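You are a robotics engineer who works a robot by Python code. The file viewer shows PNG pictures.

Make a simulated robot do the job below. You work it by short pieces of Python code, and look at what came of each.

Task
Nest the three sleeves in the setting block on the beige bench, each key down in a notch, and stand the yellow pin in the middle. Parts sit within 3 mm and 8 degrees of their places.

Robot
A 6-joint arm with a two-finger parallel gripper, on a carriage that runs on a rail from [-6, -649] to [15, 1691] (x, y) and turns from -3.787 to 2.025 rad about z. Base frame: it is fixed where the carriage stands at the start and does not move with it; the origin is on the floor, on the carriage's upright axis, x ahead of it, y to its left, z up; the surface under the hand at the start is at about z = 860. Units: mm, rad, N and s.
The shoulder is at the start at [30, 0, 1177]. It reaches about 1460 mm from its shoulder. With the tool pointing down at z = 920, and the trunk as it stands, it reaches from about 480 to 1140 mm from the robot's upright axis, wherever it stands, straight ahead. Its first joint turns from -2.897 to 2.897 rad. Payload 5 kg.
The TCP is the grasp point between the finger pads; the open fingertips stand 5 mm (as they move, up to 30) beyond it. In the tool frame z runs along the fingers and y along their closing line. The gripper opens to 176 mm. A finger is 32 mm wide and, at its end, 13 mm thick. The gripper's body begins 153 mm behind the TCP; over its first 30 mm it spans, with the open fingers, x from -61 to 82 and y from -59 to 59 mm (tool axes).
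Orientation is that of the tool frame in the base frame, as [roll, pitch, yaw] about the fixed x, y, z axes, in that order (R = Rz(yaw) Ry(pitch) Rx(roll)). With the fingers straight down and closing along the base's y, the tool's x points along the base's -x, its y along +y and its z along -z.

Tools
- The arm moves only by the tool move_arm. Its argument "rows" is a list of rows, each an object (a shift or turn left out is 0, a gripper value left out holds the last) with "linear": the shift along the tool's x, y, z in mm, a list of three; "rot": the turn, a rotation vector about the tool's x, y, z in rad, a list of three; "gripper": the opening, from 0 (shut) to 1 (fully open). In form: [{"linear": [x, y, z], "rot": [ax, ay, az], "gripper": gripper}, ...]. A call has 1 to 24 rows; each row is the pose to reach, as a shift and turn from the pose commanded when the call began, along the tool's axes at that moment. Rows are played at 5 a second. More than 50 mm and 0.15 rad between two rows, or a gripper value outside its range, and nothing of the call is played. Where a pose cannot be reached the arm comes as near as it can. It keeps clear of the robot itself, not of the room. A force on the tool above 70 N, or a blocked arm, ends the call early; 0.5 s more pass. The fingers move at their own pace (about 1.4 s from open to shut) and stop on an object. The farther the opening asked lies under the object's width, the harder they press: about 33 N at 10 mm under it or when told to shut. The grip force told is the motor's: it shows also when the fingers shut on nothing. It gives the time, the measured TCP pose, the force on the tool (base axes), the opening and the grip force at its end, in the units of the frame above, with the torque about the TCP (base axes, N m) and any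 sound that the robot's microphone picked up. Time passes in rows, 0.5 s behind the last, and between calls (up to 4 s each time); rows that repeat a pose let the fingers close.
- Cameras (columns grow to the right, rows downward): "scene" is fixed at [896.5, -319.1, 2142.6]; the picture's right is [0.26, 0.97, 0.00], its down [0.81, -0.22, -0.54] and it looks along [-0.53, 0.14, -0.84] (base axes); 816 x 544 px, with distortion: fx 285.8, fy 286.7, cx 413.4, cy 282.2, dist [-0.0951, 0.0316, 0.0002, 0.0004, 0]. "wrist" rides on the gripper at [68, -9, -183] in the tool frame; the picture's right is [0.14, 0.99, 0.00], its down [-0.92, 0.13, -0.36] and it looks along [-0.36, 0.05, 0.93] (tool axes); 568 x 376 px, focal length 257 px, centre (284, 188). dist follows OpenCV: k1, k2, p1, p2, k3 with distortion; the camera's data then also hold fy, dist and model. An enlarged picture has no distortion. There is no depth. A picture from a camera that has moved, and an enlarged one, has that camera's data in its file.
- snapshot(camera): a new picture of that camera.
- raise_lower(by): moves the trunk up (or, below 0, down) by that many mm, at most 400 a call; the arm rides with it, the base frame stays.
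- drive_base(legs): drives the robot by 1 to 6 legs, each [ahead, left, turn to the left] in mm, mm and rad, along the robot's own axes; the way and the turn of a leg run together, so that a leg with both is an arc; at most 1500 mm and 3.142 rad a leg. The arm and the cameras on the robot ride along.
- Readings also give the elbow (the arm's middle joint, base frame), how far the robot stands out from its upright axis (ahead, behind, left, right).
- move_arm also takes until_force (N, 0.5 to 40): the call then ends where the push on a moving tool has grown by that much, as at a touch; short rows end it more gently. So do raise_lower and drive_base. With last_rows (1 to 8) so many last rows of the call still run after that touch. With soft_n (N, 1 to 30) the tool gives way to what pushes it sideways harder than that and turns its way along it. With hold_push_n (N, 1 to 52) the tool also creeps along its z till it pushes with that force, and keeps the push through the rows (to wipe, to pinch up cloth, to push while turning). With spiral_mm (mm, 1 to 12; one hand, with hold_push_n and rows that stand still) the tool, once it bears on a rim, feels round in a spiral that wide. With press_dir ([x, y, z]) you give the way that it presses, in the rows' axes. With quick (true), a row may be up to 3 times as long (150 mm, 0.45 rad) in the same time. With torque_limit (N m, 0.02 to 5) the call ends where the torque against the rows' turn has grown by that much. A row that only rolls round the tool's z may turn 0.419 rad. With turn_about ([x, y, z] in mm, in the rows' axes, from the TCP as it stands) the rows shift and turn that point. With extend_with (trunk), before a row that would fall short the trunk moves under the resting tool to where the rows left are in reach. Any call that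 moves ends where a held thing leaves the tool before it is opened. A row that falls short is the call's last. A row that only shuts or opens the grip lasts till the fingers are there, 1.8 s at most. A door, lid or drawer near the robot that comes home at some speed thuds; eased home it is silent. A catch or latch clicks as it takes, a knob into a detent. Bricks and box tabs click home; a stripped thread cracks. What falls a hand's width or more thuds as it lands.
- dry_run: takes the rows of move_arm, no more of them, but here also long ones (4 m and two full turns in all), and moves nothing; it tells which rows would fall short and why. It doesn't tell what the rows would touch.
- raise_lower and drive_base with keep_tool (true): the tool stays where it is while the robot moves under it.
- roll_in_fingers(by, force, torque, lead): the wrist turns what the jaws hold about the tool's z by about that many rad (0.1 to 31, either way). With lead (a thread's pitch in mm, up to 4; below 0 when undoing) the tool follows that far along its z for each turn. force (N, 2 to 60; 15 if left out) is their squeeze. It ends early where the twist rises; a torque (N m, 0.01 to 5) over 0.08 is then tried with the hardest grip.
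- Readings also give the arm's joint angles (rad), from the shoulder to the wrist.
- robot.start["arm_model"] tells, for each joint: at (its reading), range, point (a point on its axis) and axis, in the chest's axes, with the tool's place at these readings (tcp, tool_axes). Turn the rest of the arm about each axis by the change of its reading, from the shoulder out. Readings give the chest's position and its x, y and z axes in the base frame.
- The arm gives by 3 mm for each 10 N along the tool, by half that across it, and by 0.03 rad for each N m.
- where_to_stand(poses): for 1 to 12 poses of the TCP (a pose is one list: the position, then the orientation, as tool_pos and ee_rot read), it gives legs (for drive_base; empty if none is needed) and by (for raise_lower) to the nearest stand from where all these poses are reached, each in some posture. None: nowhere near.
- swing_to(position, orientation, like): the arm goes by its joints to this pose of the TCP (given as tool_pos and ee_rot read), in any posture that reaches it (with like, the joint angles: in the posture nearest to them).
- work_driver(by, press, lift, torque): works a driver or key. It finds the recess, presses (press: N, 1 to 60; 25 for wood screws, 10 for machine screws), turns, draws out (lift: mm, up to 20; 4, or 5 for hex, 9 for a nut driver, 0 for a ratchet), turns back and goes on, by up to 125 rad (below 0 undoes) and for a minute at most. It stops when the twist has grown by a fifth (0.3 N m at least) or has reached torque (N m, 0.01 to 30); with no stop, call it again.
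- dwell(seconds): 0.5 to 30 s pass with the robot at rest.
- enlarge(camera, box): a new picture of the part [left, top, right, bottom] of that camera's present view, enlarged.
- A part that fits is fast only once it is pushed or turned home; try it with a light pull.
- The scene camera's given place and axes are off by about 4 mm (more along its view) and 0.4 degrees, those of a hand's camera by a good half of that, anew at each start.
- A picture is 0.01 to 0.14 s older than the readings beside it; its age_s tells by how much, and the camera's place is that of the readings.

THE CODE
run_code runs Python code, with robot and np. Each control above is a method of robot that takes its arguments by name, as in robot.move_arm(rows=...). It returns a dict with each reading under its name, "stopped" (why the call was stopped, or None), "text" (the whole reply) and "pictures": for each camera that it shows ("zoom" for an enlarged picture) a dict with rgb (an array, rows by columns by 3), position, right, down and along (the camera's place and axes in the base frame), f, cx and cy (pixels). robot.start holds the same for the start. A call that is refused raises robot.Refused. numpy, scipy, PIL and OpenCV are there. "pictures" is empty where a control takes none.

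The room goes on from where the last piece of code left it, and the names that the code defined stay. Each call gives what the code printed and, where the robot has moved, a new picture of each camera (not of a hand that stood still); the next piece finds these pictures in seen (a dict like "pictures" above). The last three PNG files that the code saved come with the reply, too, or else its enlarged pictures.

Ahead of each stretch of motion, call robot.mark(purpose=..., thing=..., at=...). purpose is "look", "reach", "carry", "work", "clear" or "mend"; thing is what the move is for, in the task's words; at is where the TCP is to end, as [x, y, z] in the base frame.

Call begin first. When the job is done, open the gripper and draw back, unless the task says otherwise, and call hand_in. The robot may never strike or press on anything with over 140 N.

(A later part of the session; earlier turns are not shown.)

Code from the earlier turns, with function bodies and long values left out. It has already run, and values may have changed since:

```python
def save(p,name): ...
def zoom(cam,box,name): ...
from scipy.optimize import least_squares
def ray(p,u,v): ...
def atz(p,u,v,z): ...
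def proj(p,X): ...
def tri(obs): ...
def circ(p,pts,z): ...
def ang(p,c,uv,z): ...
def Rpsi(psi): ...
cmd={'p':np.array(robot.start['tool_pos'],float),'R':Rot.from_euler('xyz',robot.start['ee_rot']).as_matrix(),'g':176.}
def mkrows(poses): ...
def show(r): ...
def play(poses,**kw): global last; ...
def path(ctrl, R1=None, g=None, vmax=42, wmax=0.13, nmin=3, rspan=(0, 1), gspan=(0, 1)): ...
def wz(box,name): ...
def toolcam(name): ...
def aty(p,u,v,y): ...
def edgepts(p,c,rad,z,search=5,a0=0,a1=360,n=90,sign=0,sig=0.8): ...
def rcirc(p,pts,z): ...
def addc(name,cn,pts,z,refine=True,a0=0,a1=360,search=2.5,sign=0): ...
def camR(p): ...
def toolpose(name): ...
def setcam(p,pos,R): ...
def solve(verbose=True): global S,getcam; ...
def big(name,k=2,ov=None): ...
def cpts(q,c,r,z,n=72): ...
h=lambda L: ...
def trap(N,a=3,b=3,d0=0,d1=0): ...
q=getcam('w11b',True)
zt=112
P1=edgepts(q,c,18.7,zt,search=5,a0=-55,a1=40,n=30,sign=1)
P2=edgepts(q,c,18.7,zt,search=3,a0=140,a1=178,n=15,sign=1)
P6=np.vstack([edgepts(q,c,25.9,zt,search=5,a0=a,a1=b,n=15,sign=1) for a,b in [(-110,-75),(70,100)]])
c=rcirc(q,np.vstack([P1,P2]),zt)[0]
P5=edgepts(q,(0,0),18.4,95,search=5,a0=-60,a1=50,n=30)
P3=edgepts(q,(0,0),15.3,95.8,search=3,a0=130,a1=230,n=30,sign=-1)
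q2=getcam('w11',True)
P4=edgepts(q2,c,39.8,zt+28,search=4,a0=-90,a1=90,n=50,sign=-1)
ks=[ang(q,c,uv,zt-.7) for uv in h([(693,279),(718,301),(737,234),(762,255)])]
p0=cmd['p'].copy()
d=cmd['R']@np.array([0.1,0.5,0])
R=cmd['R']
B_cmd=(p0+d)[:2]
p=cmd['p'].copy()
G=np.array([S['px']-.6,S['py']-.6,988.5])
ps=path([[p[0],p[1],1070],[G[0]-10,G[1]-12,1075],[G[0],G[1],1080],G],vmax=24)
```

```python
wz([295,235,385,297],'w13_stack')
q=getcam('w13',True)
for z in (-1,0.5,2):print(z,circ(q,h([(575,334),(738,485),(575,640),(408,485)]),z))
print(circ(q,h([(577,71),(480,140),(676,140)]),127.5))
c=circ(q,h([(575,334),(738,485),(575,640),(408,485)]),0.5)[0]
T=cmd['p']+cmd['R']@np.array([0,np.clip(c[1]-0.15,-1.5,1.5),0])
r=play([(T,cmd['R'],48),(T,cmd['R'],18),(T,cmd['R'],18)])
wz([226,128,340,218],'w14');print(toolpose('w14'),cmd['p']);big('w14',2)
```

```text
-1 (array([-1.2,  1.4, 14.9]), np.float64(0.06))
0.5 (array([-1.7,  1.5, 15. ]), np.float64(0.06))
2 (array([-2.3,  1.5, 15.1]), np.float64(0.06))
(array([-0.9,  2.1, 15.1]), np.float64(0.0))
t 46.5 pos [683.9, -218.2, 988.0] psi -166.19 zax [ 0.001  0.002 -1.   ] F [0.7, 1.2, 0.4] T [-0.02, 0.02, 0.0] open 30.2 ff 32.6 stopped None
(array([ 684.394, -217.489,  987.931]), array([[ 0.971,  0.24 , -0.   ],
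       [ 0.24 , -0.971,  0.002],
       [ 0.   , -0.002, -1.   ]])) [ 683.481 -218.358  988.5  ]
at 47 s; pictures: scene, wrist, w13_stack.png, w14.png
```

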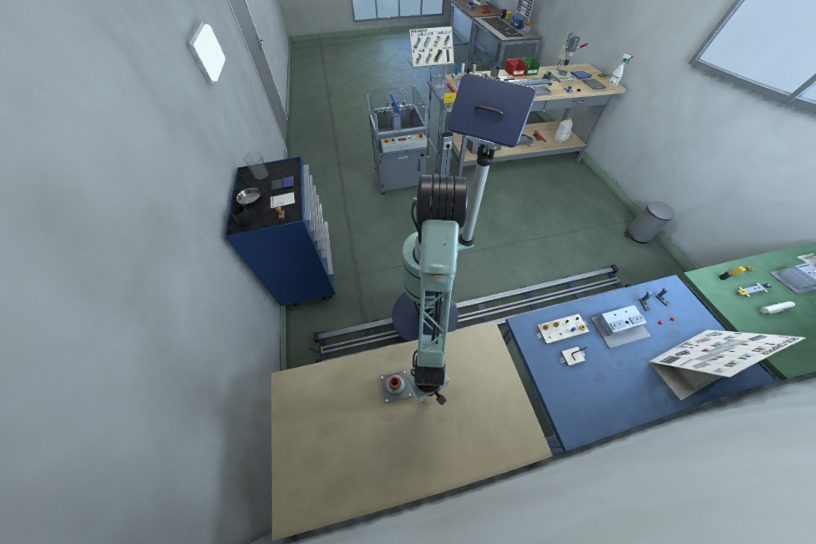

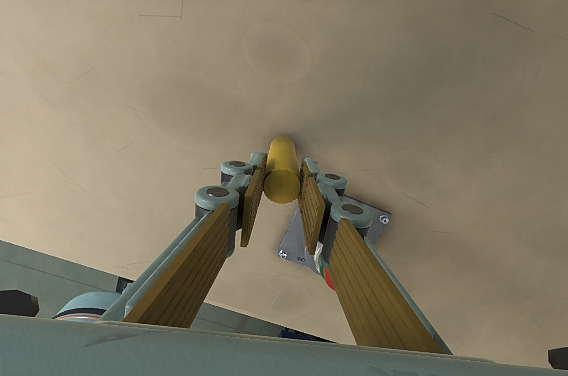

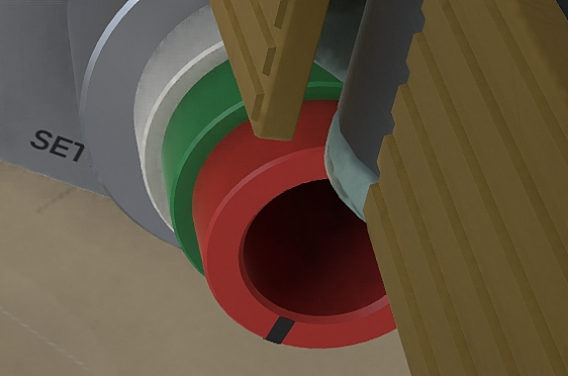

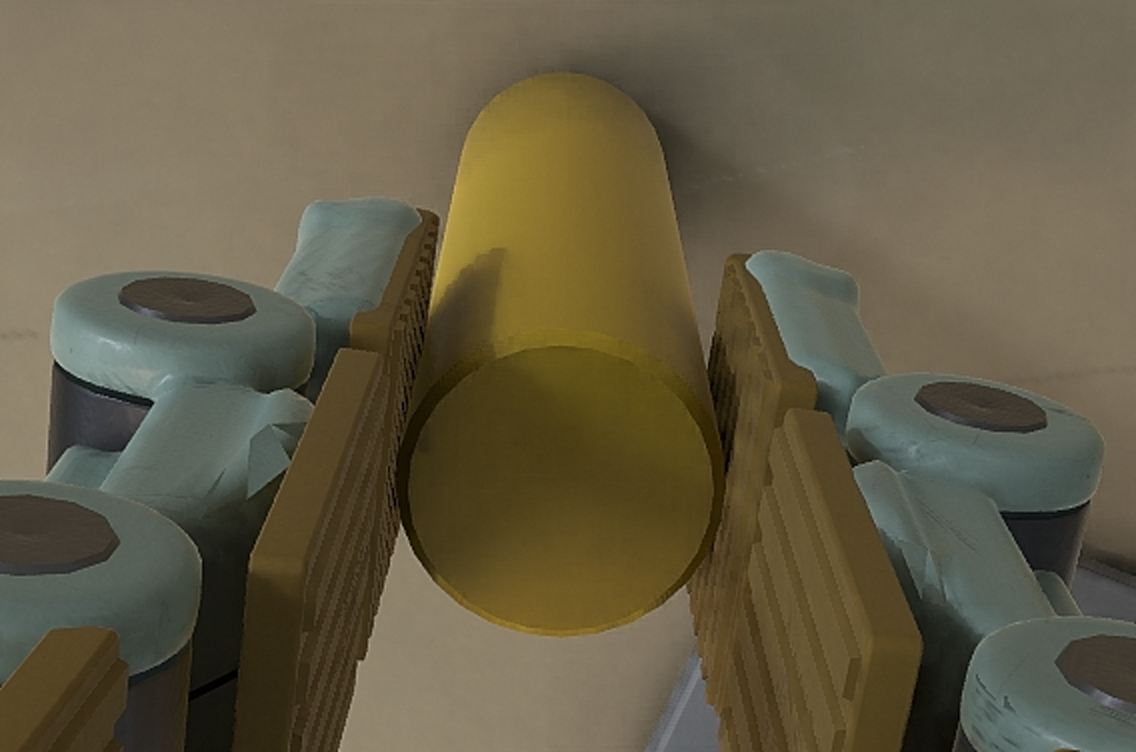

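```python
robot.mark(purpose='carry',thing='yellow pin',at=[598,-324.5,995.5])
p=cmd['p'].copy();E=np.array([597.8,-325.2,1090])
ps=path([[p[0],p[1],1085],[p[0]-10,p[1]-13,1135],[E[0],E[1],1135],E],vmax=28)
print(np.array([x[0] for x in ps]).round(0))
r=play(ps)
wz([242,108,326,168],'w15');print(toolpose('w15'),cmd['p'])
q=getcam('w15',True);zt=143.5
P5=edgepts(q,(-1,0.2),15,126.7,search=6,a0=-70,a1=60,n=30);print('pin bottom',rcirc(q,P5,126.7))
big('w15',2,[P5,cpts(q,(-1,0.2),15.3,zt),cpts(q,(-1,0.2),22.5,zt)])
```

```text
[[ 683. -218.  998.]
 [ 683. -219. 1013.]
 [ 682. -220. 1033.]
 [ 679. -224. 1056.]
 [ 673. -231. 1080.]
 [ 662. -245. 1101.]
 [ 647. -263. 1114.]
 [ 631. -283. 1119.]
 [ 617. -301. 1117.]
 [ 606. -316. 1110.]
 [ 599. -323. 1099.]
 [ 598. -325. 1090.]]
t 49.4 pos [597.5, -325.8, 1089.0] psi -166.08 zax [ 0.001  0.002 -1.   ] F [0.3, 0.5, -1.0] T [0.02, -0.03, 0.01] open 30.2 ff 32.7 stopped None
(array([ 598.583, -324.739, 1089.661]), array([[ 0.97 ,  0.241,  0.001],
       [ 0.241, -0.97 ,  0.003],
       [ 0.001, -0.002, -1.   ]])) [ 597.8 -325.2 1090. ]
pin bottom (array([-1.03, -0.2 , 14.92]), np.float64(0.03))
at 49 s; pictures: scene, wrist, w15.png
```

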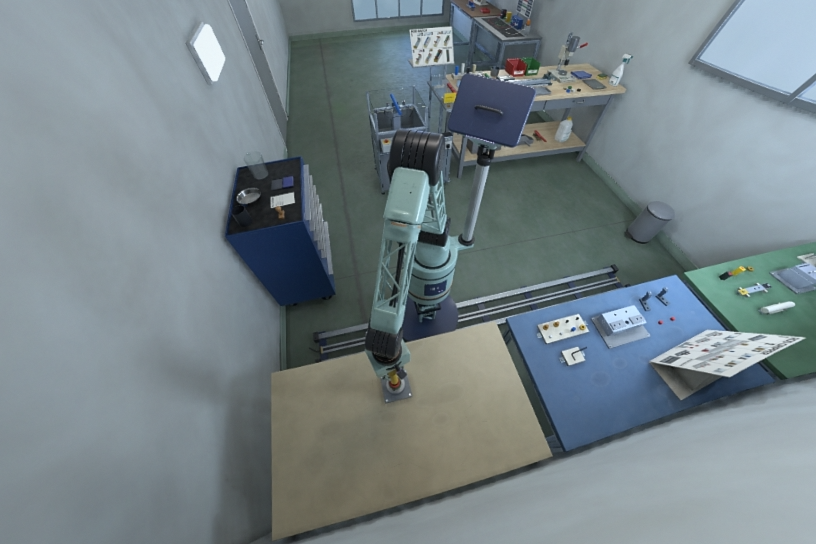

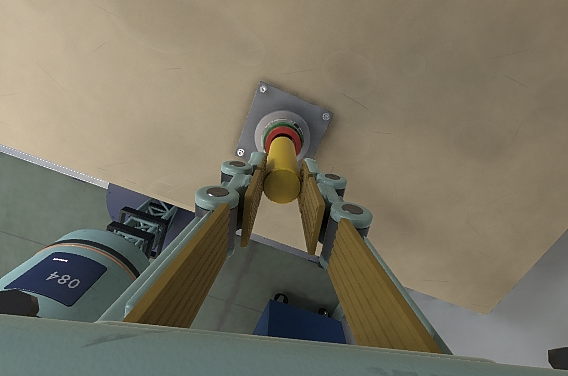

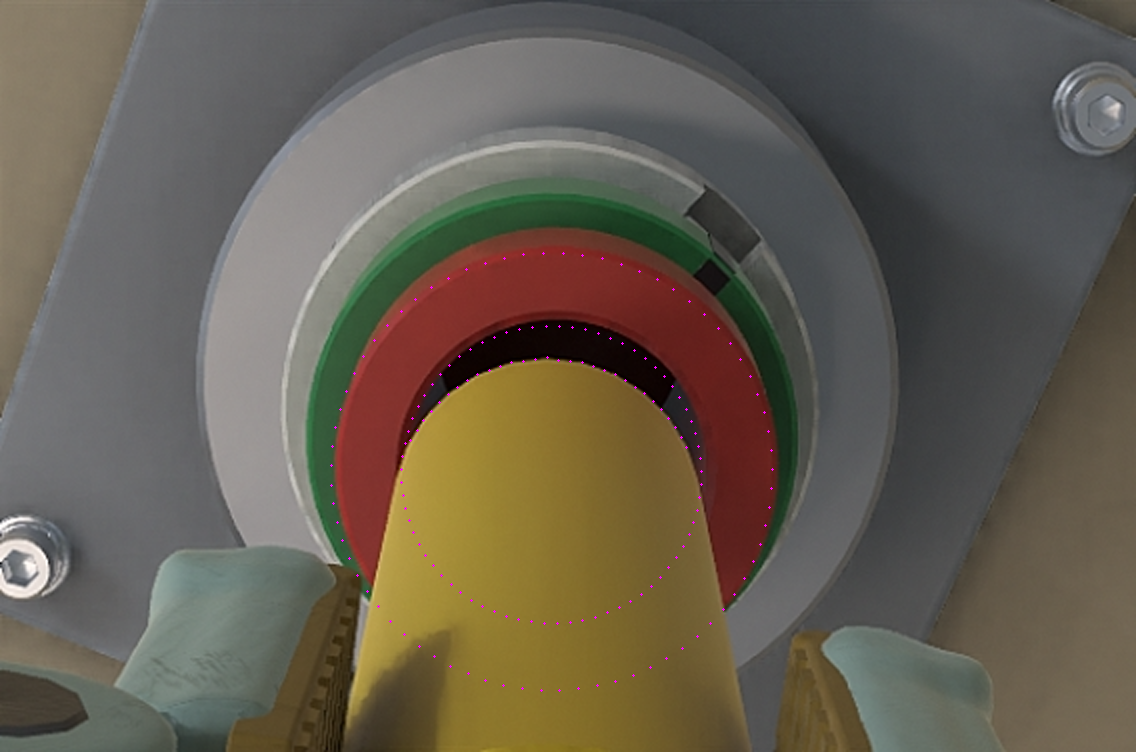

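```python
P1=edgepts(q,(-.3,.5),15.3,zt,search=3,a0=-70,a1=35,n=30,sign=1)
P=np.array([atz(q,u,v,zt) for u,v in P1])[:,:2]
c=least_squares(lambda c:np.linalg.norm(P-c,axis=1)-15.3,[0,0],loss='cauchy',f_scale=.1).x;print(c,rcirc(q,P1,zt))
off=c-np.array([-1.1,-0.2]);print(off);assert np.abs(off).max()<1.5
p0=cmd['p'].copy();d=cmd['R']@np.array([*(off*0.85),0]);R=cmd['R']
ps=[(p0+d*min(1,s/9)+[0,0,-s],R,None) for s in [4.5,9,12.5,15.5,19,23,28,33,38,43,48,53,58,63,68,73,78,83,87.5,91,93.5,96,98,100]]
r=play(ps,until_force=7);B_cmd=(p0+d)[:2]
wz([222,110,346,220],'w16');print(toolpose('w16'));big('w16',2)
```

```text
[-0.308  0.596] (array([-0.21,  0.57, 15.21]), np.float64(0.02))
[0.792 0.796]
t 54.5 pos [599.6, -325.2, 995.9] psi -166.19 zax [ 0.001  0.002 -1.   ] F [-0.2, 1.0, -0.2] T [0.02, 0.03, -0.02] open 30.2 ff 32.0 stopped stopped in row 23: the force on the tool changed by as much as was asked; the commanded pose now lies on the row's line, as far along as the tool got
(array([ 600.231, -324.371,  996.266]), array([[ 0.971,  0.241, -0.001],
       [ 0.241, -0.971,  0.002],
       [-0.   , -0.003, -1.   ]]))
at 55 s; pictures: scene, wrist, w16.png
```

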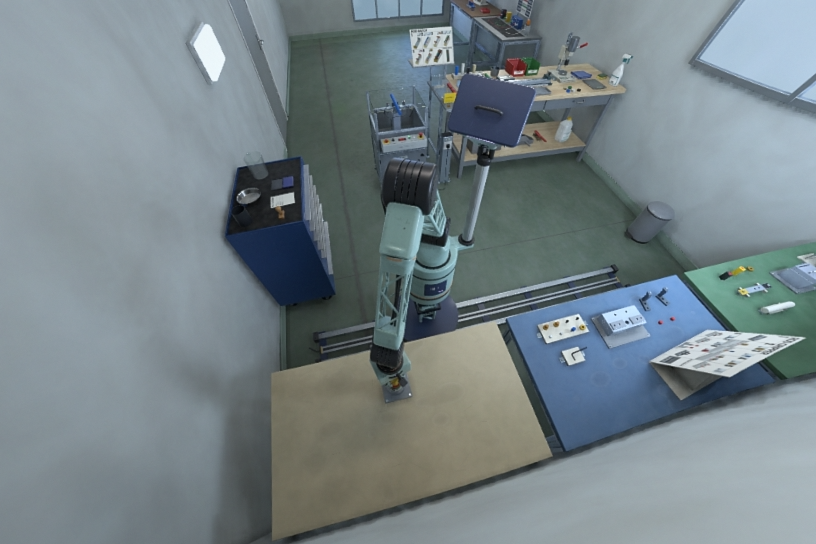

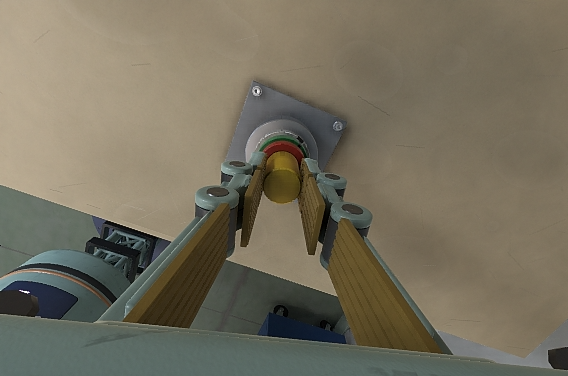

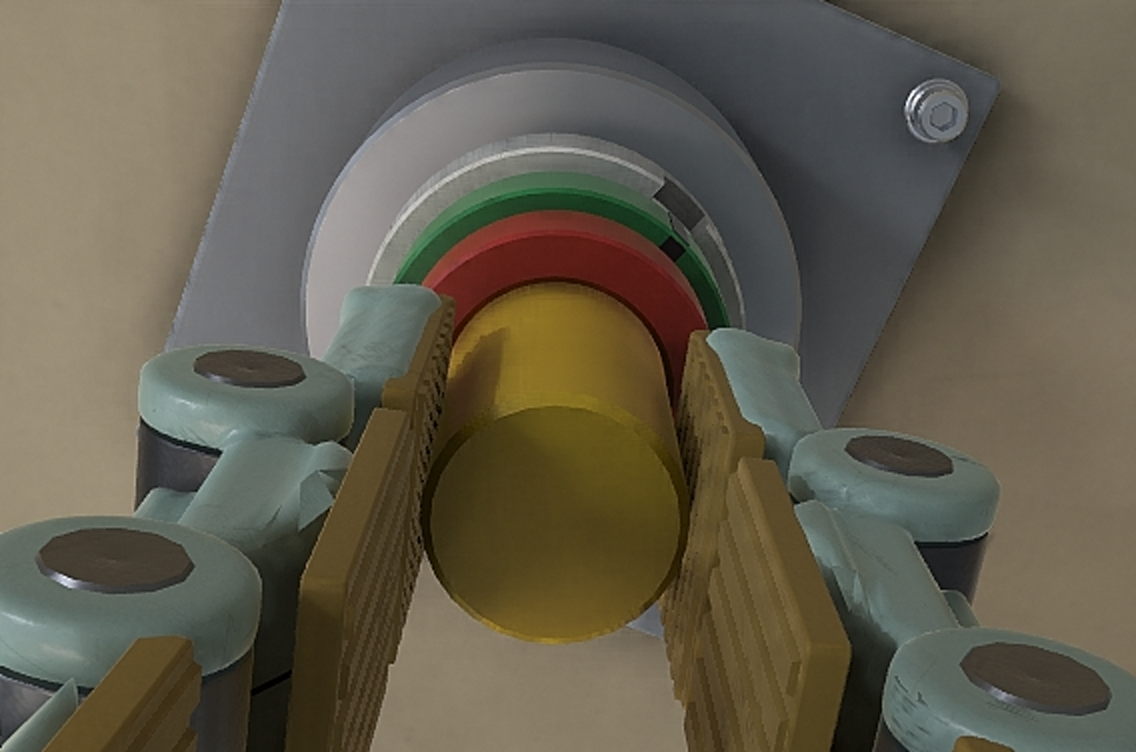

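```python
cmd['p']=np.array([*B_cmd,996.5]);cmd['R']=R
robot.mark(purpose='clear',thing='yellow pin',at=[670,-205,1160])
p=cmd['p'].copy();cmd['g']=52
ps=[(p,R,52)]+path([[p[0],p[1],1130],[670,-205,1160]],g=176,vmax=34,gspan=(0,0.8))
r=play(ps)
zoom('scene',[374,362,418,404],'s17')
q=getcam('w16');uv=proj(r['pictures']['wrist'],[598,-324,925])[0] if r['pictures'] else proj(robot.snapshot(camera='wrist')['pictures']['wrist'],[598,-324,925])[0]
print(uv);wz([int(uv[0]-54),int(uv[1]-36),int(uv[0]+54),int(uv[1]+36)],'w17')
q=getcam('w17');b=(S['bx'],S['by'])
big('w17',2,[cpts(q,b,rr,S['zb']+dz,48) for rr,dz in [(39.9,0),(29.3,14),(25.9,28),(22.5,42)]]+[cpts(q,b,15,S['zp']+8,36)])
```

```text
t 57.6 pos [671.2, -206.3, 1160.5] psi -166.08 zax [-0.001 -0.008 -1.   ] F [-0.3, 0.3, 0.1] T [-0.05, 0.04, 0.0] open 176.1 ff 0.1 stopped None
[329.566 196.343]
at 58 s; pictures: scene, wrist, s17.png, w17.png
```

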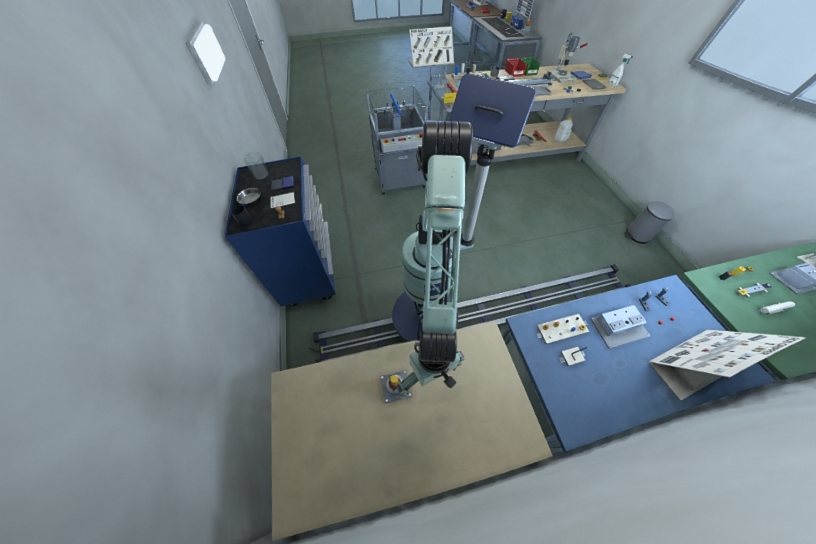

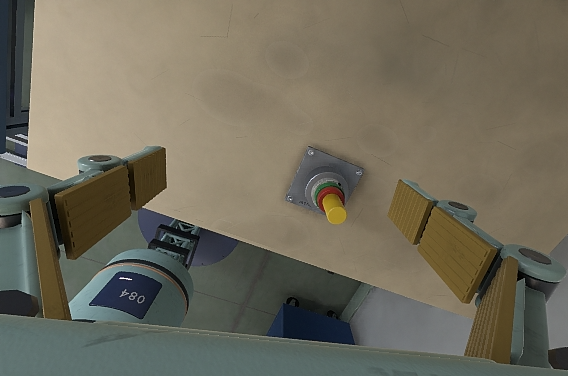

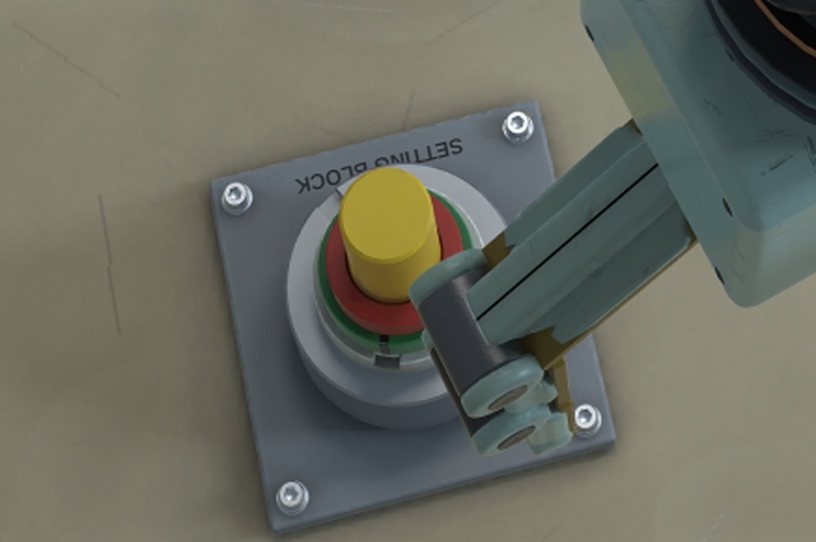

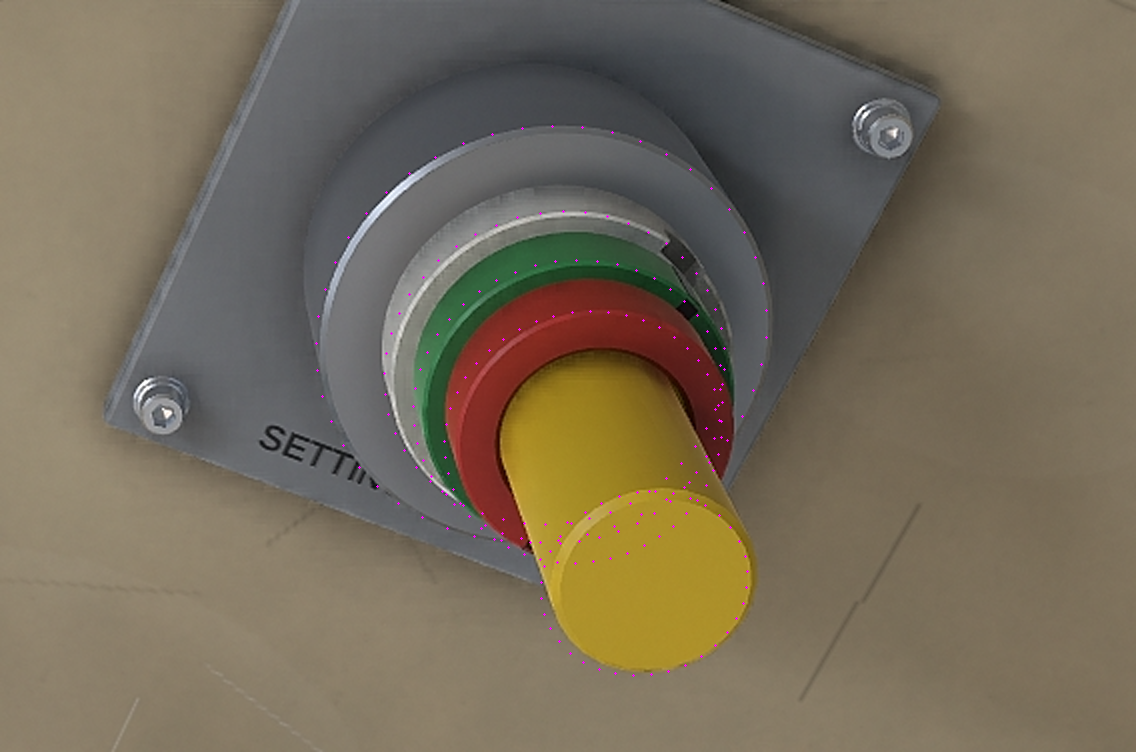

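Request:
hand_in()

```text
Handed in.
```

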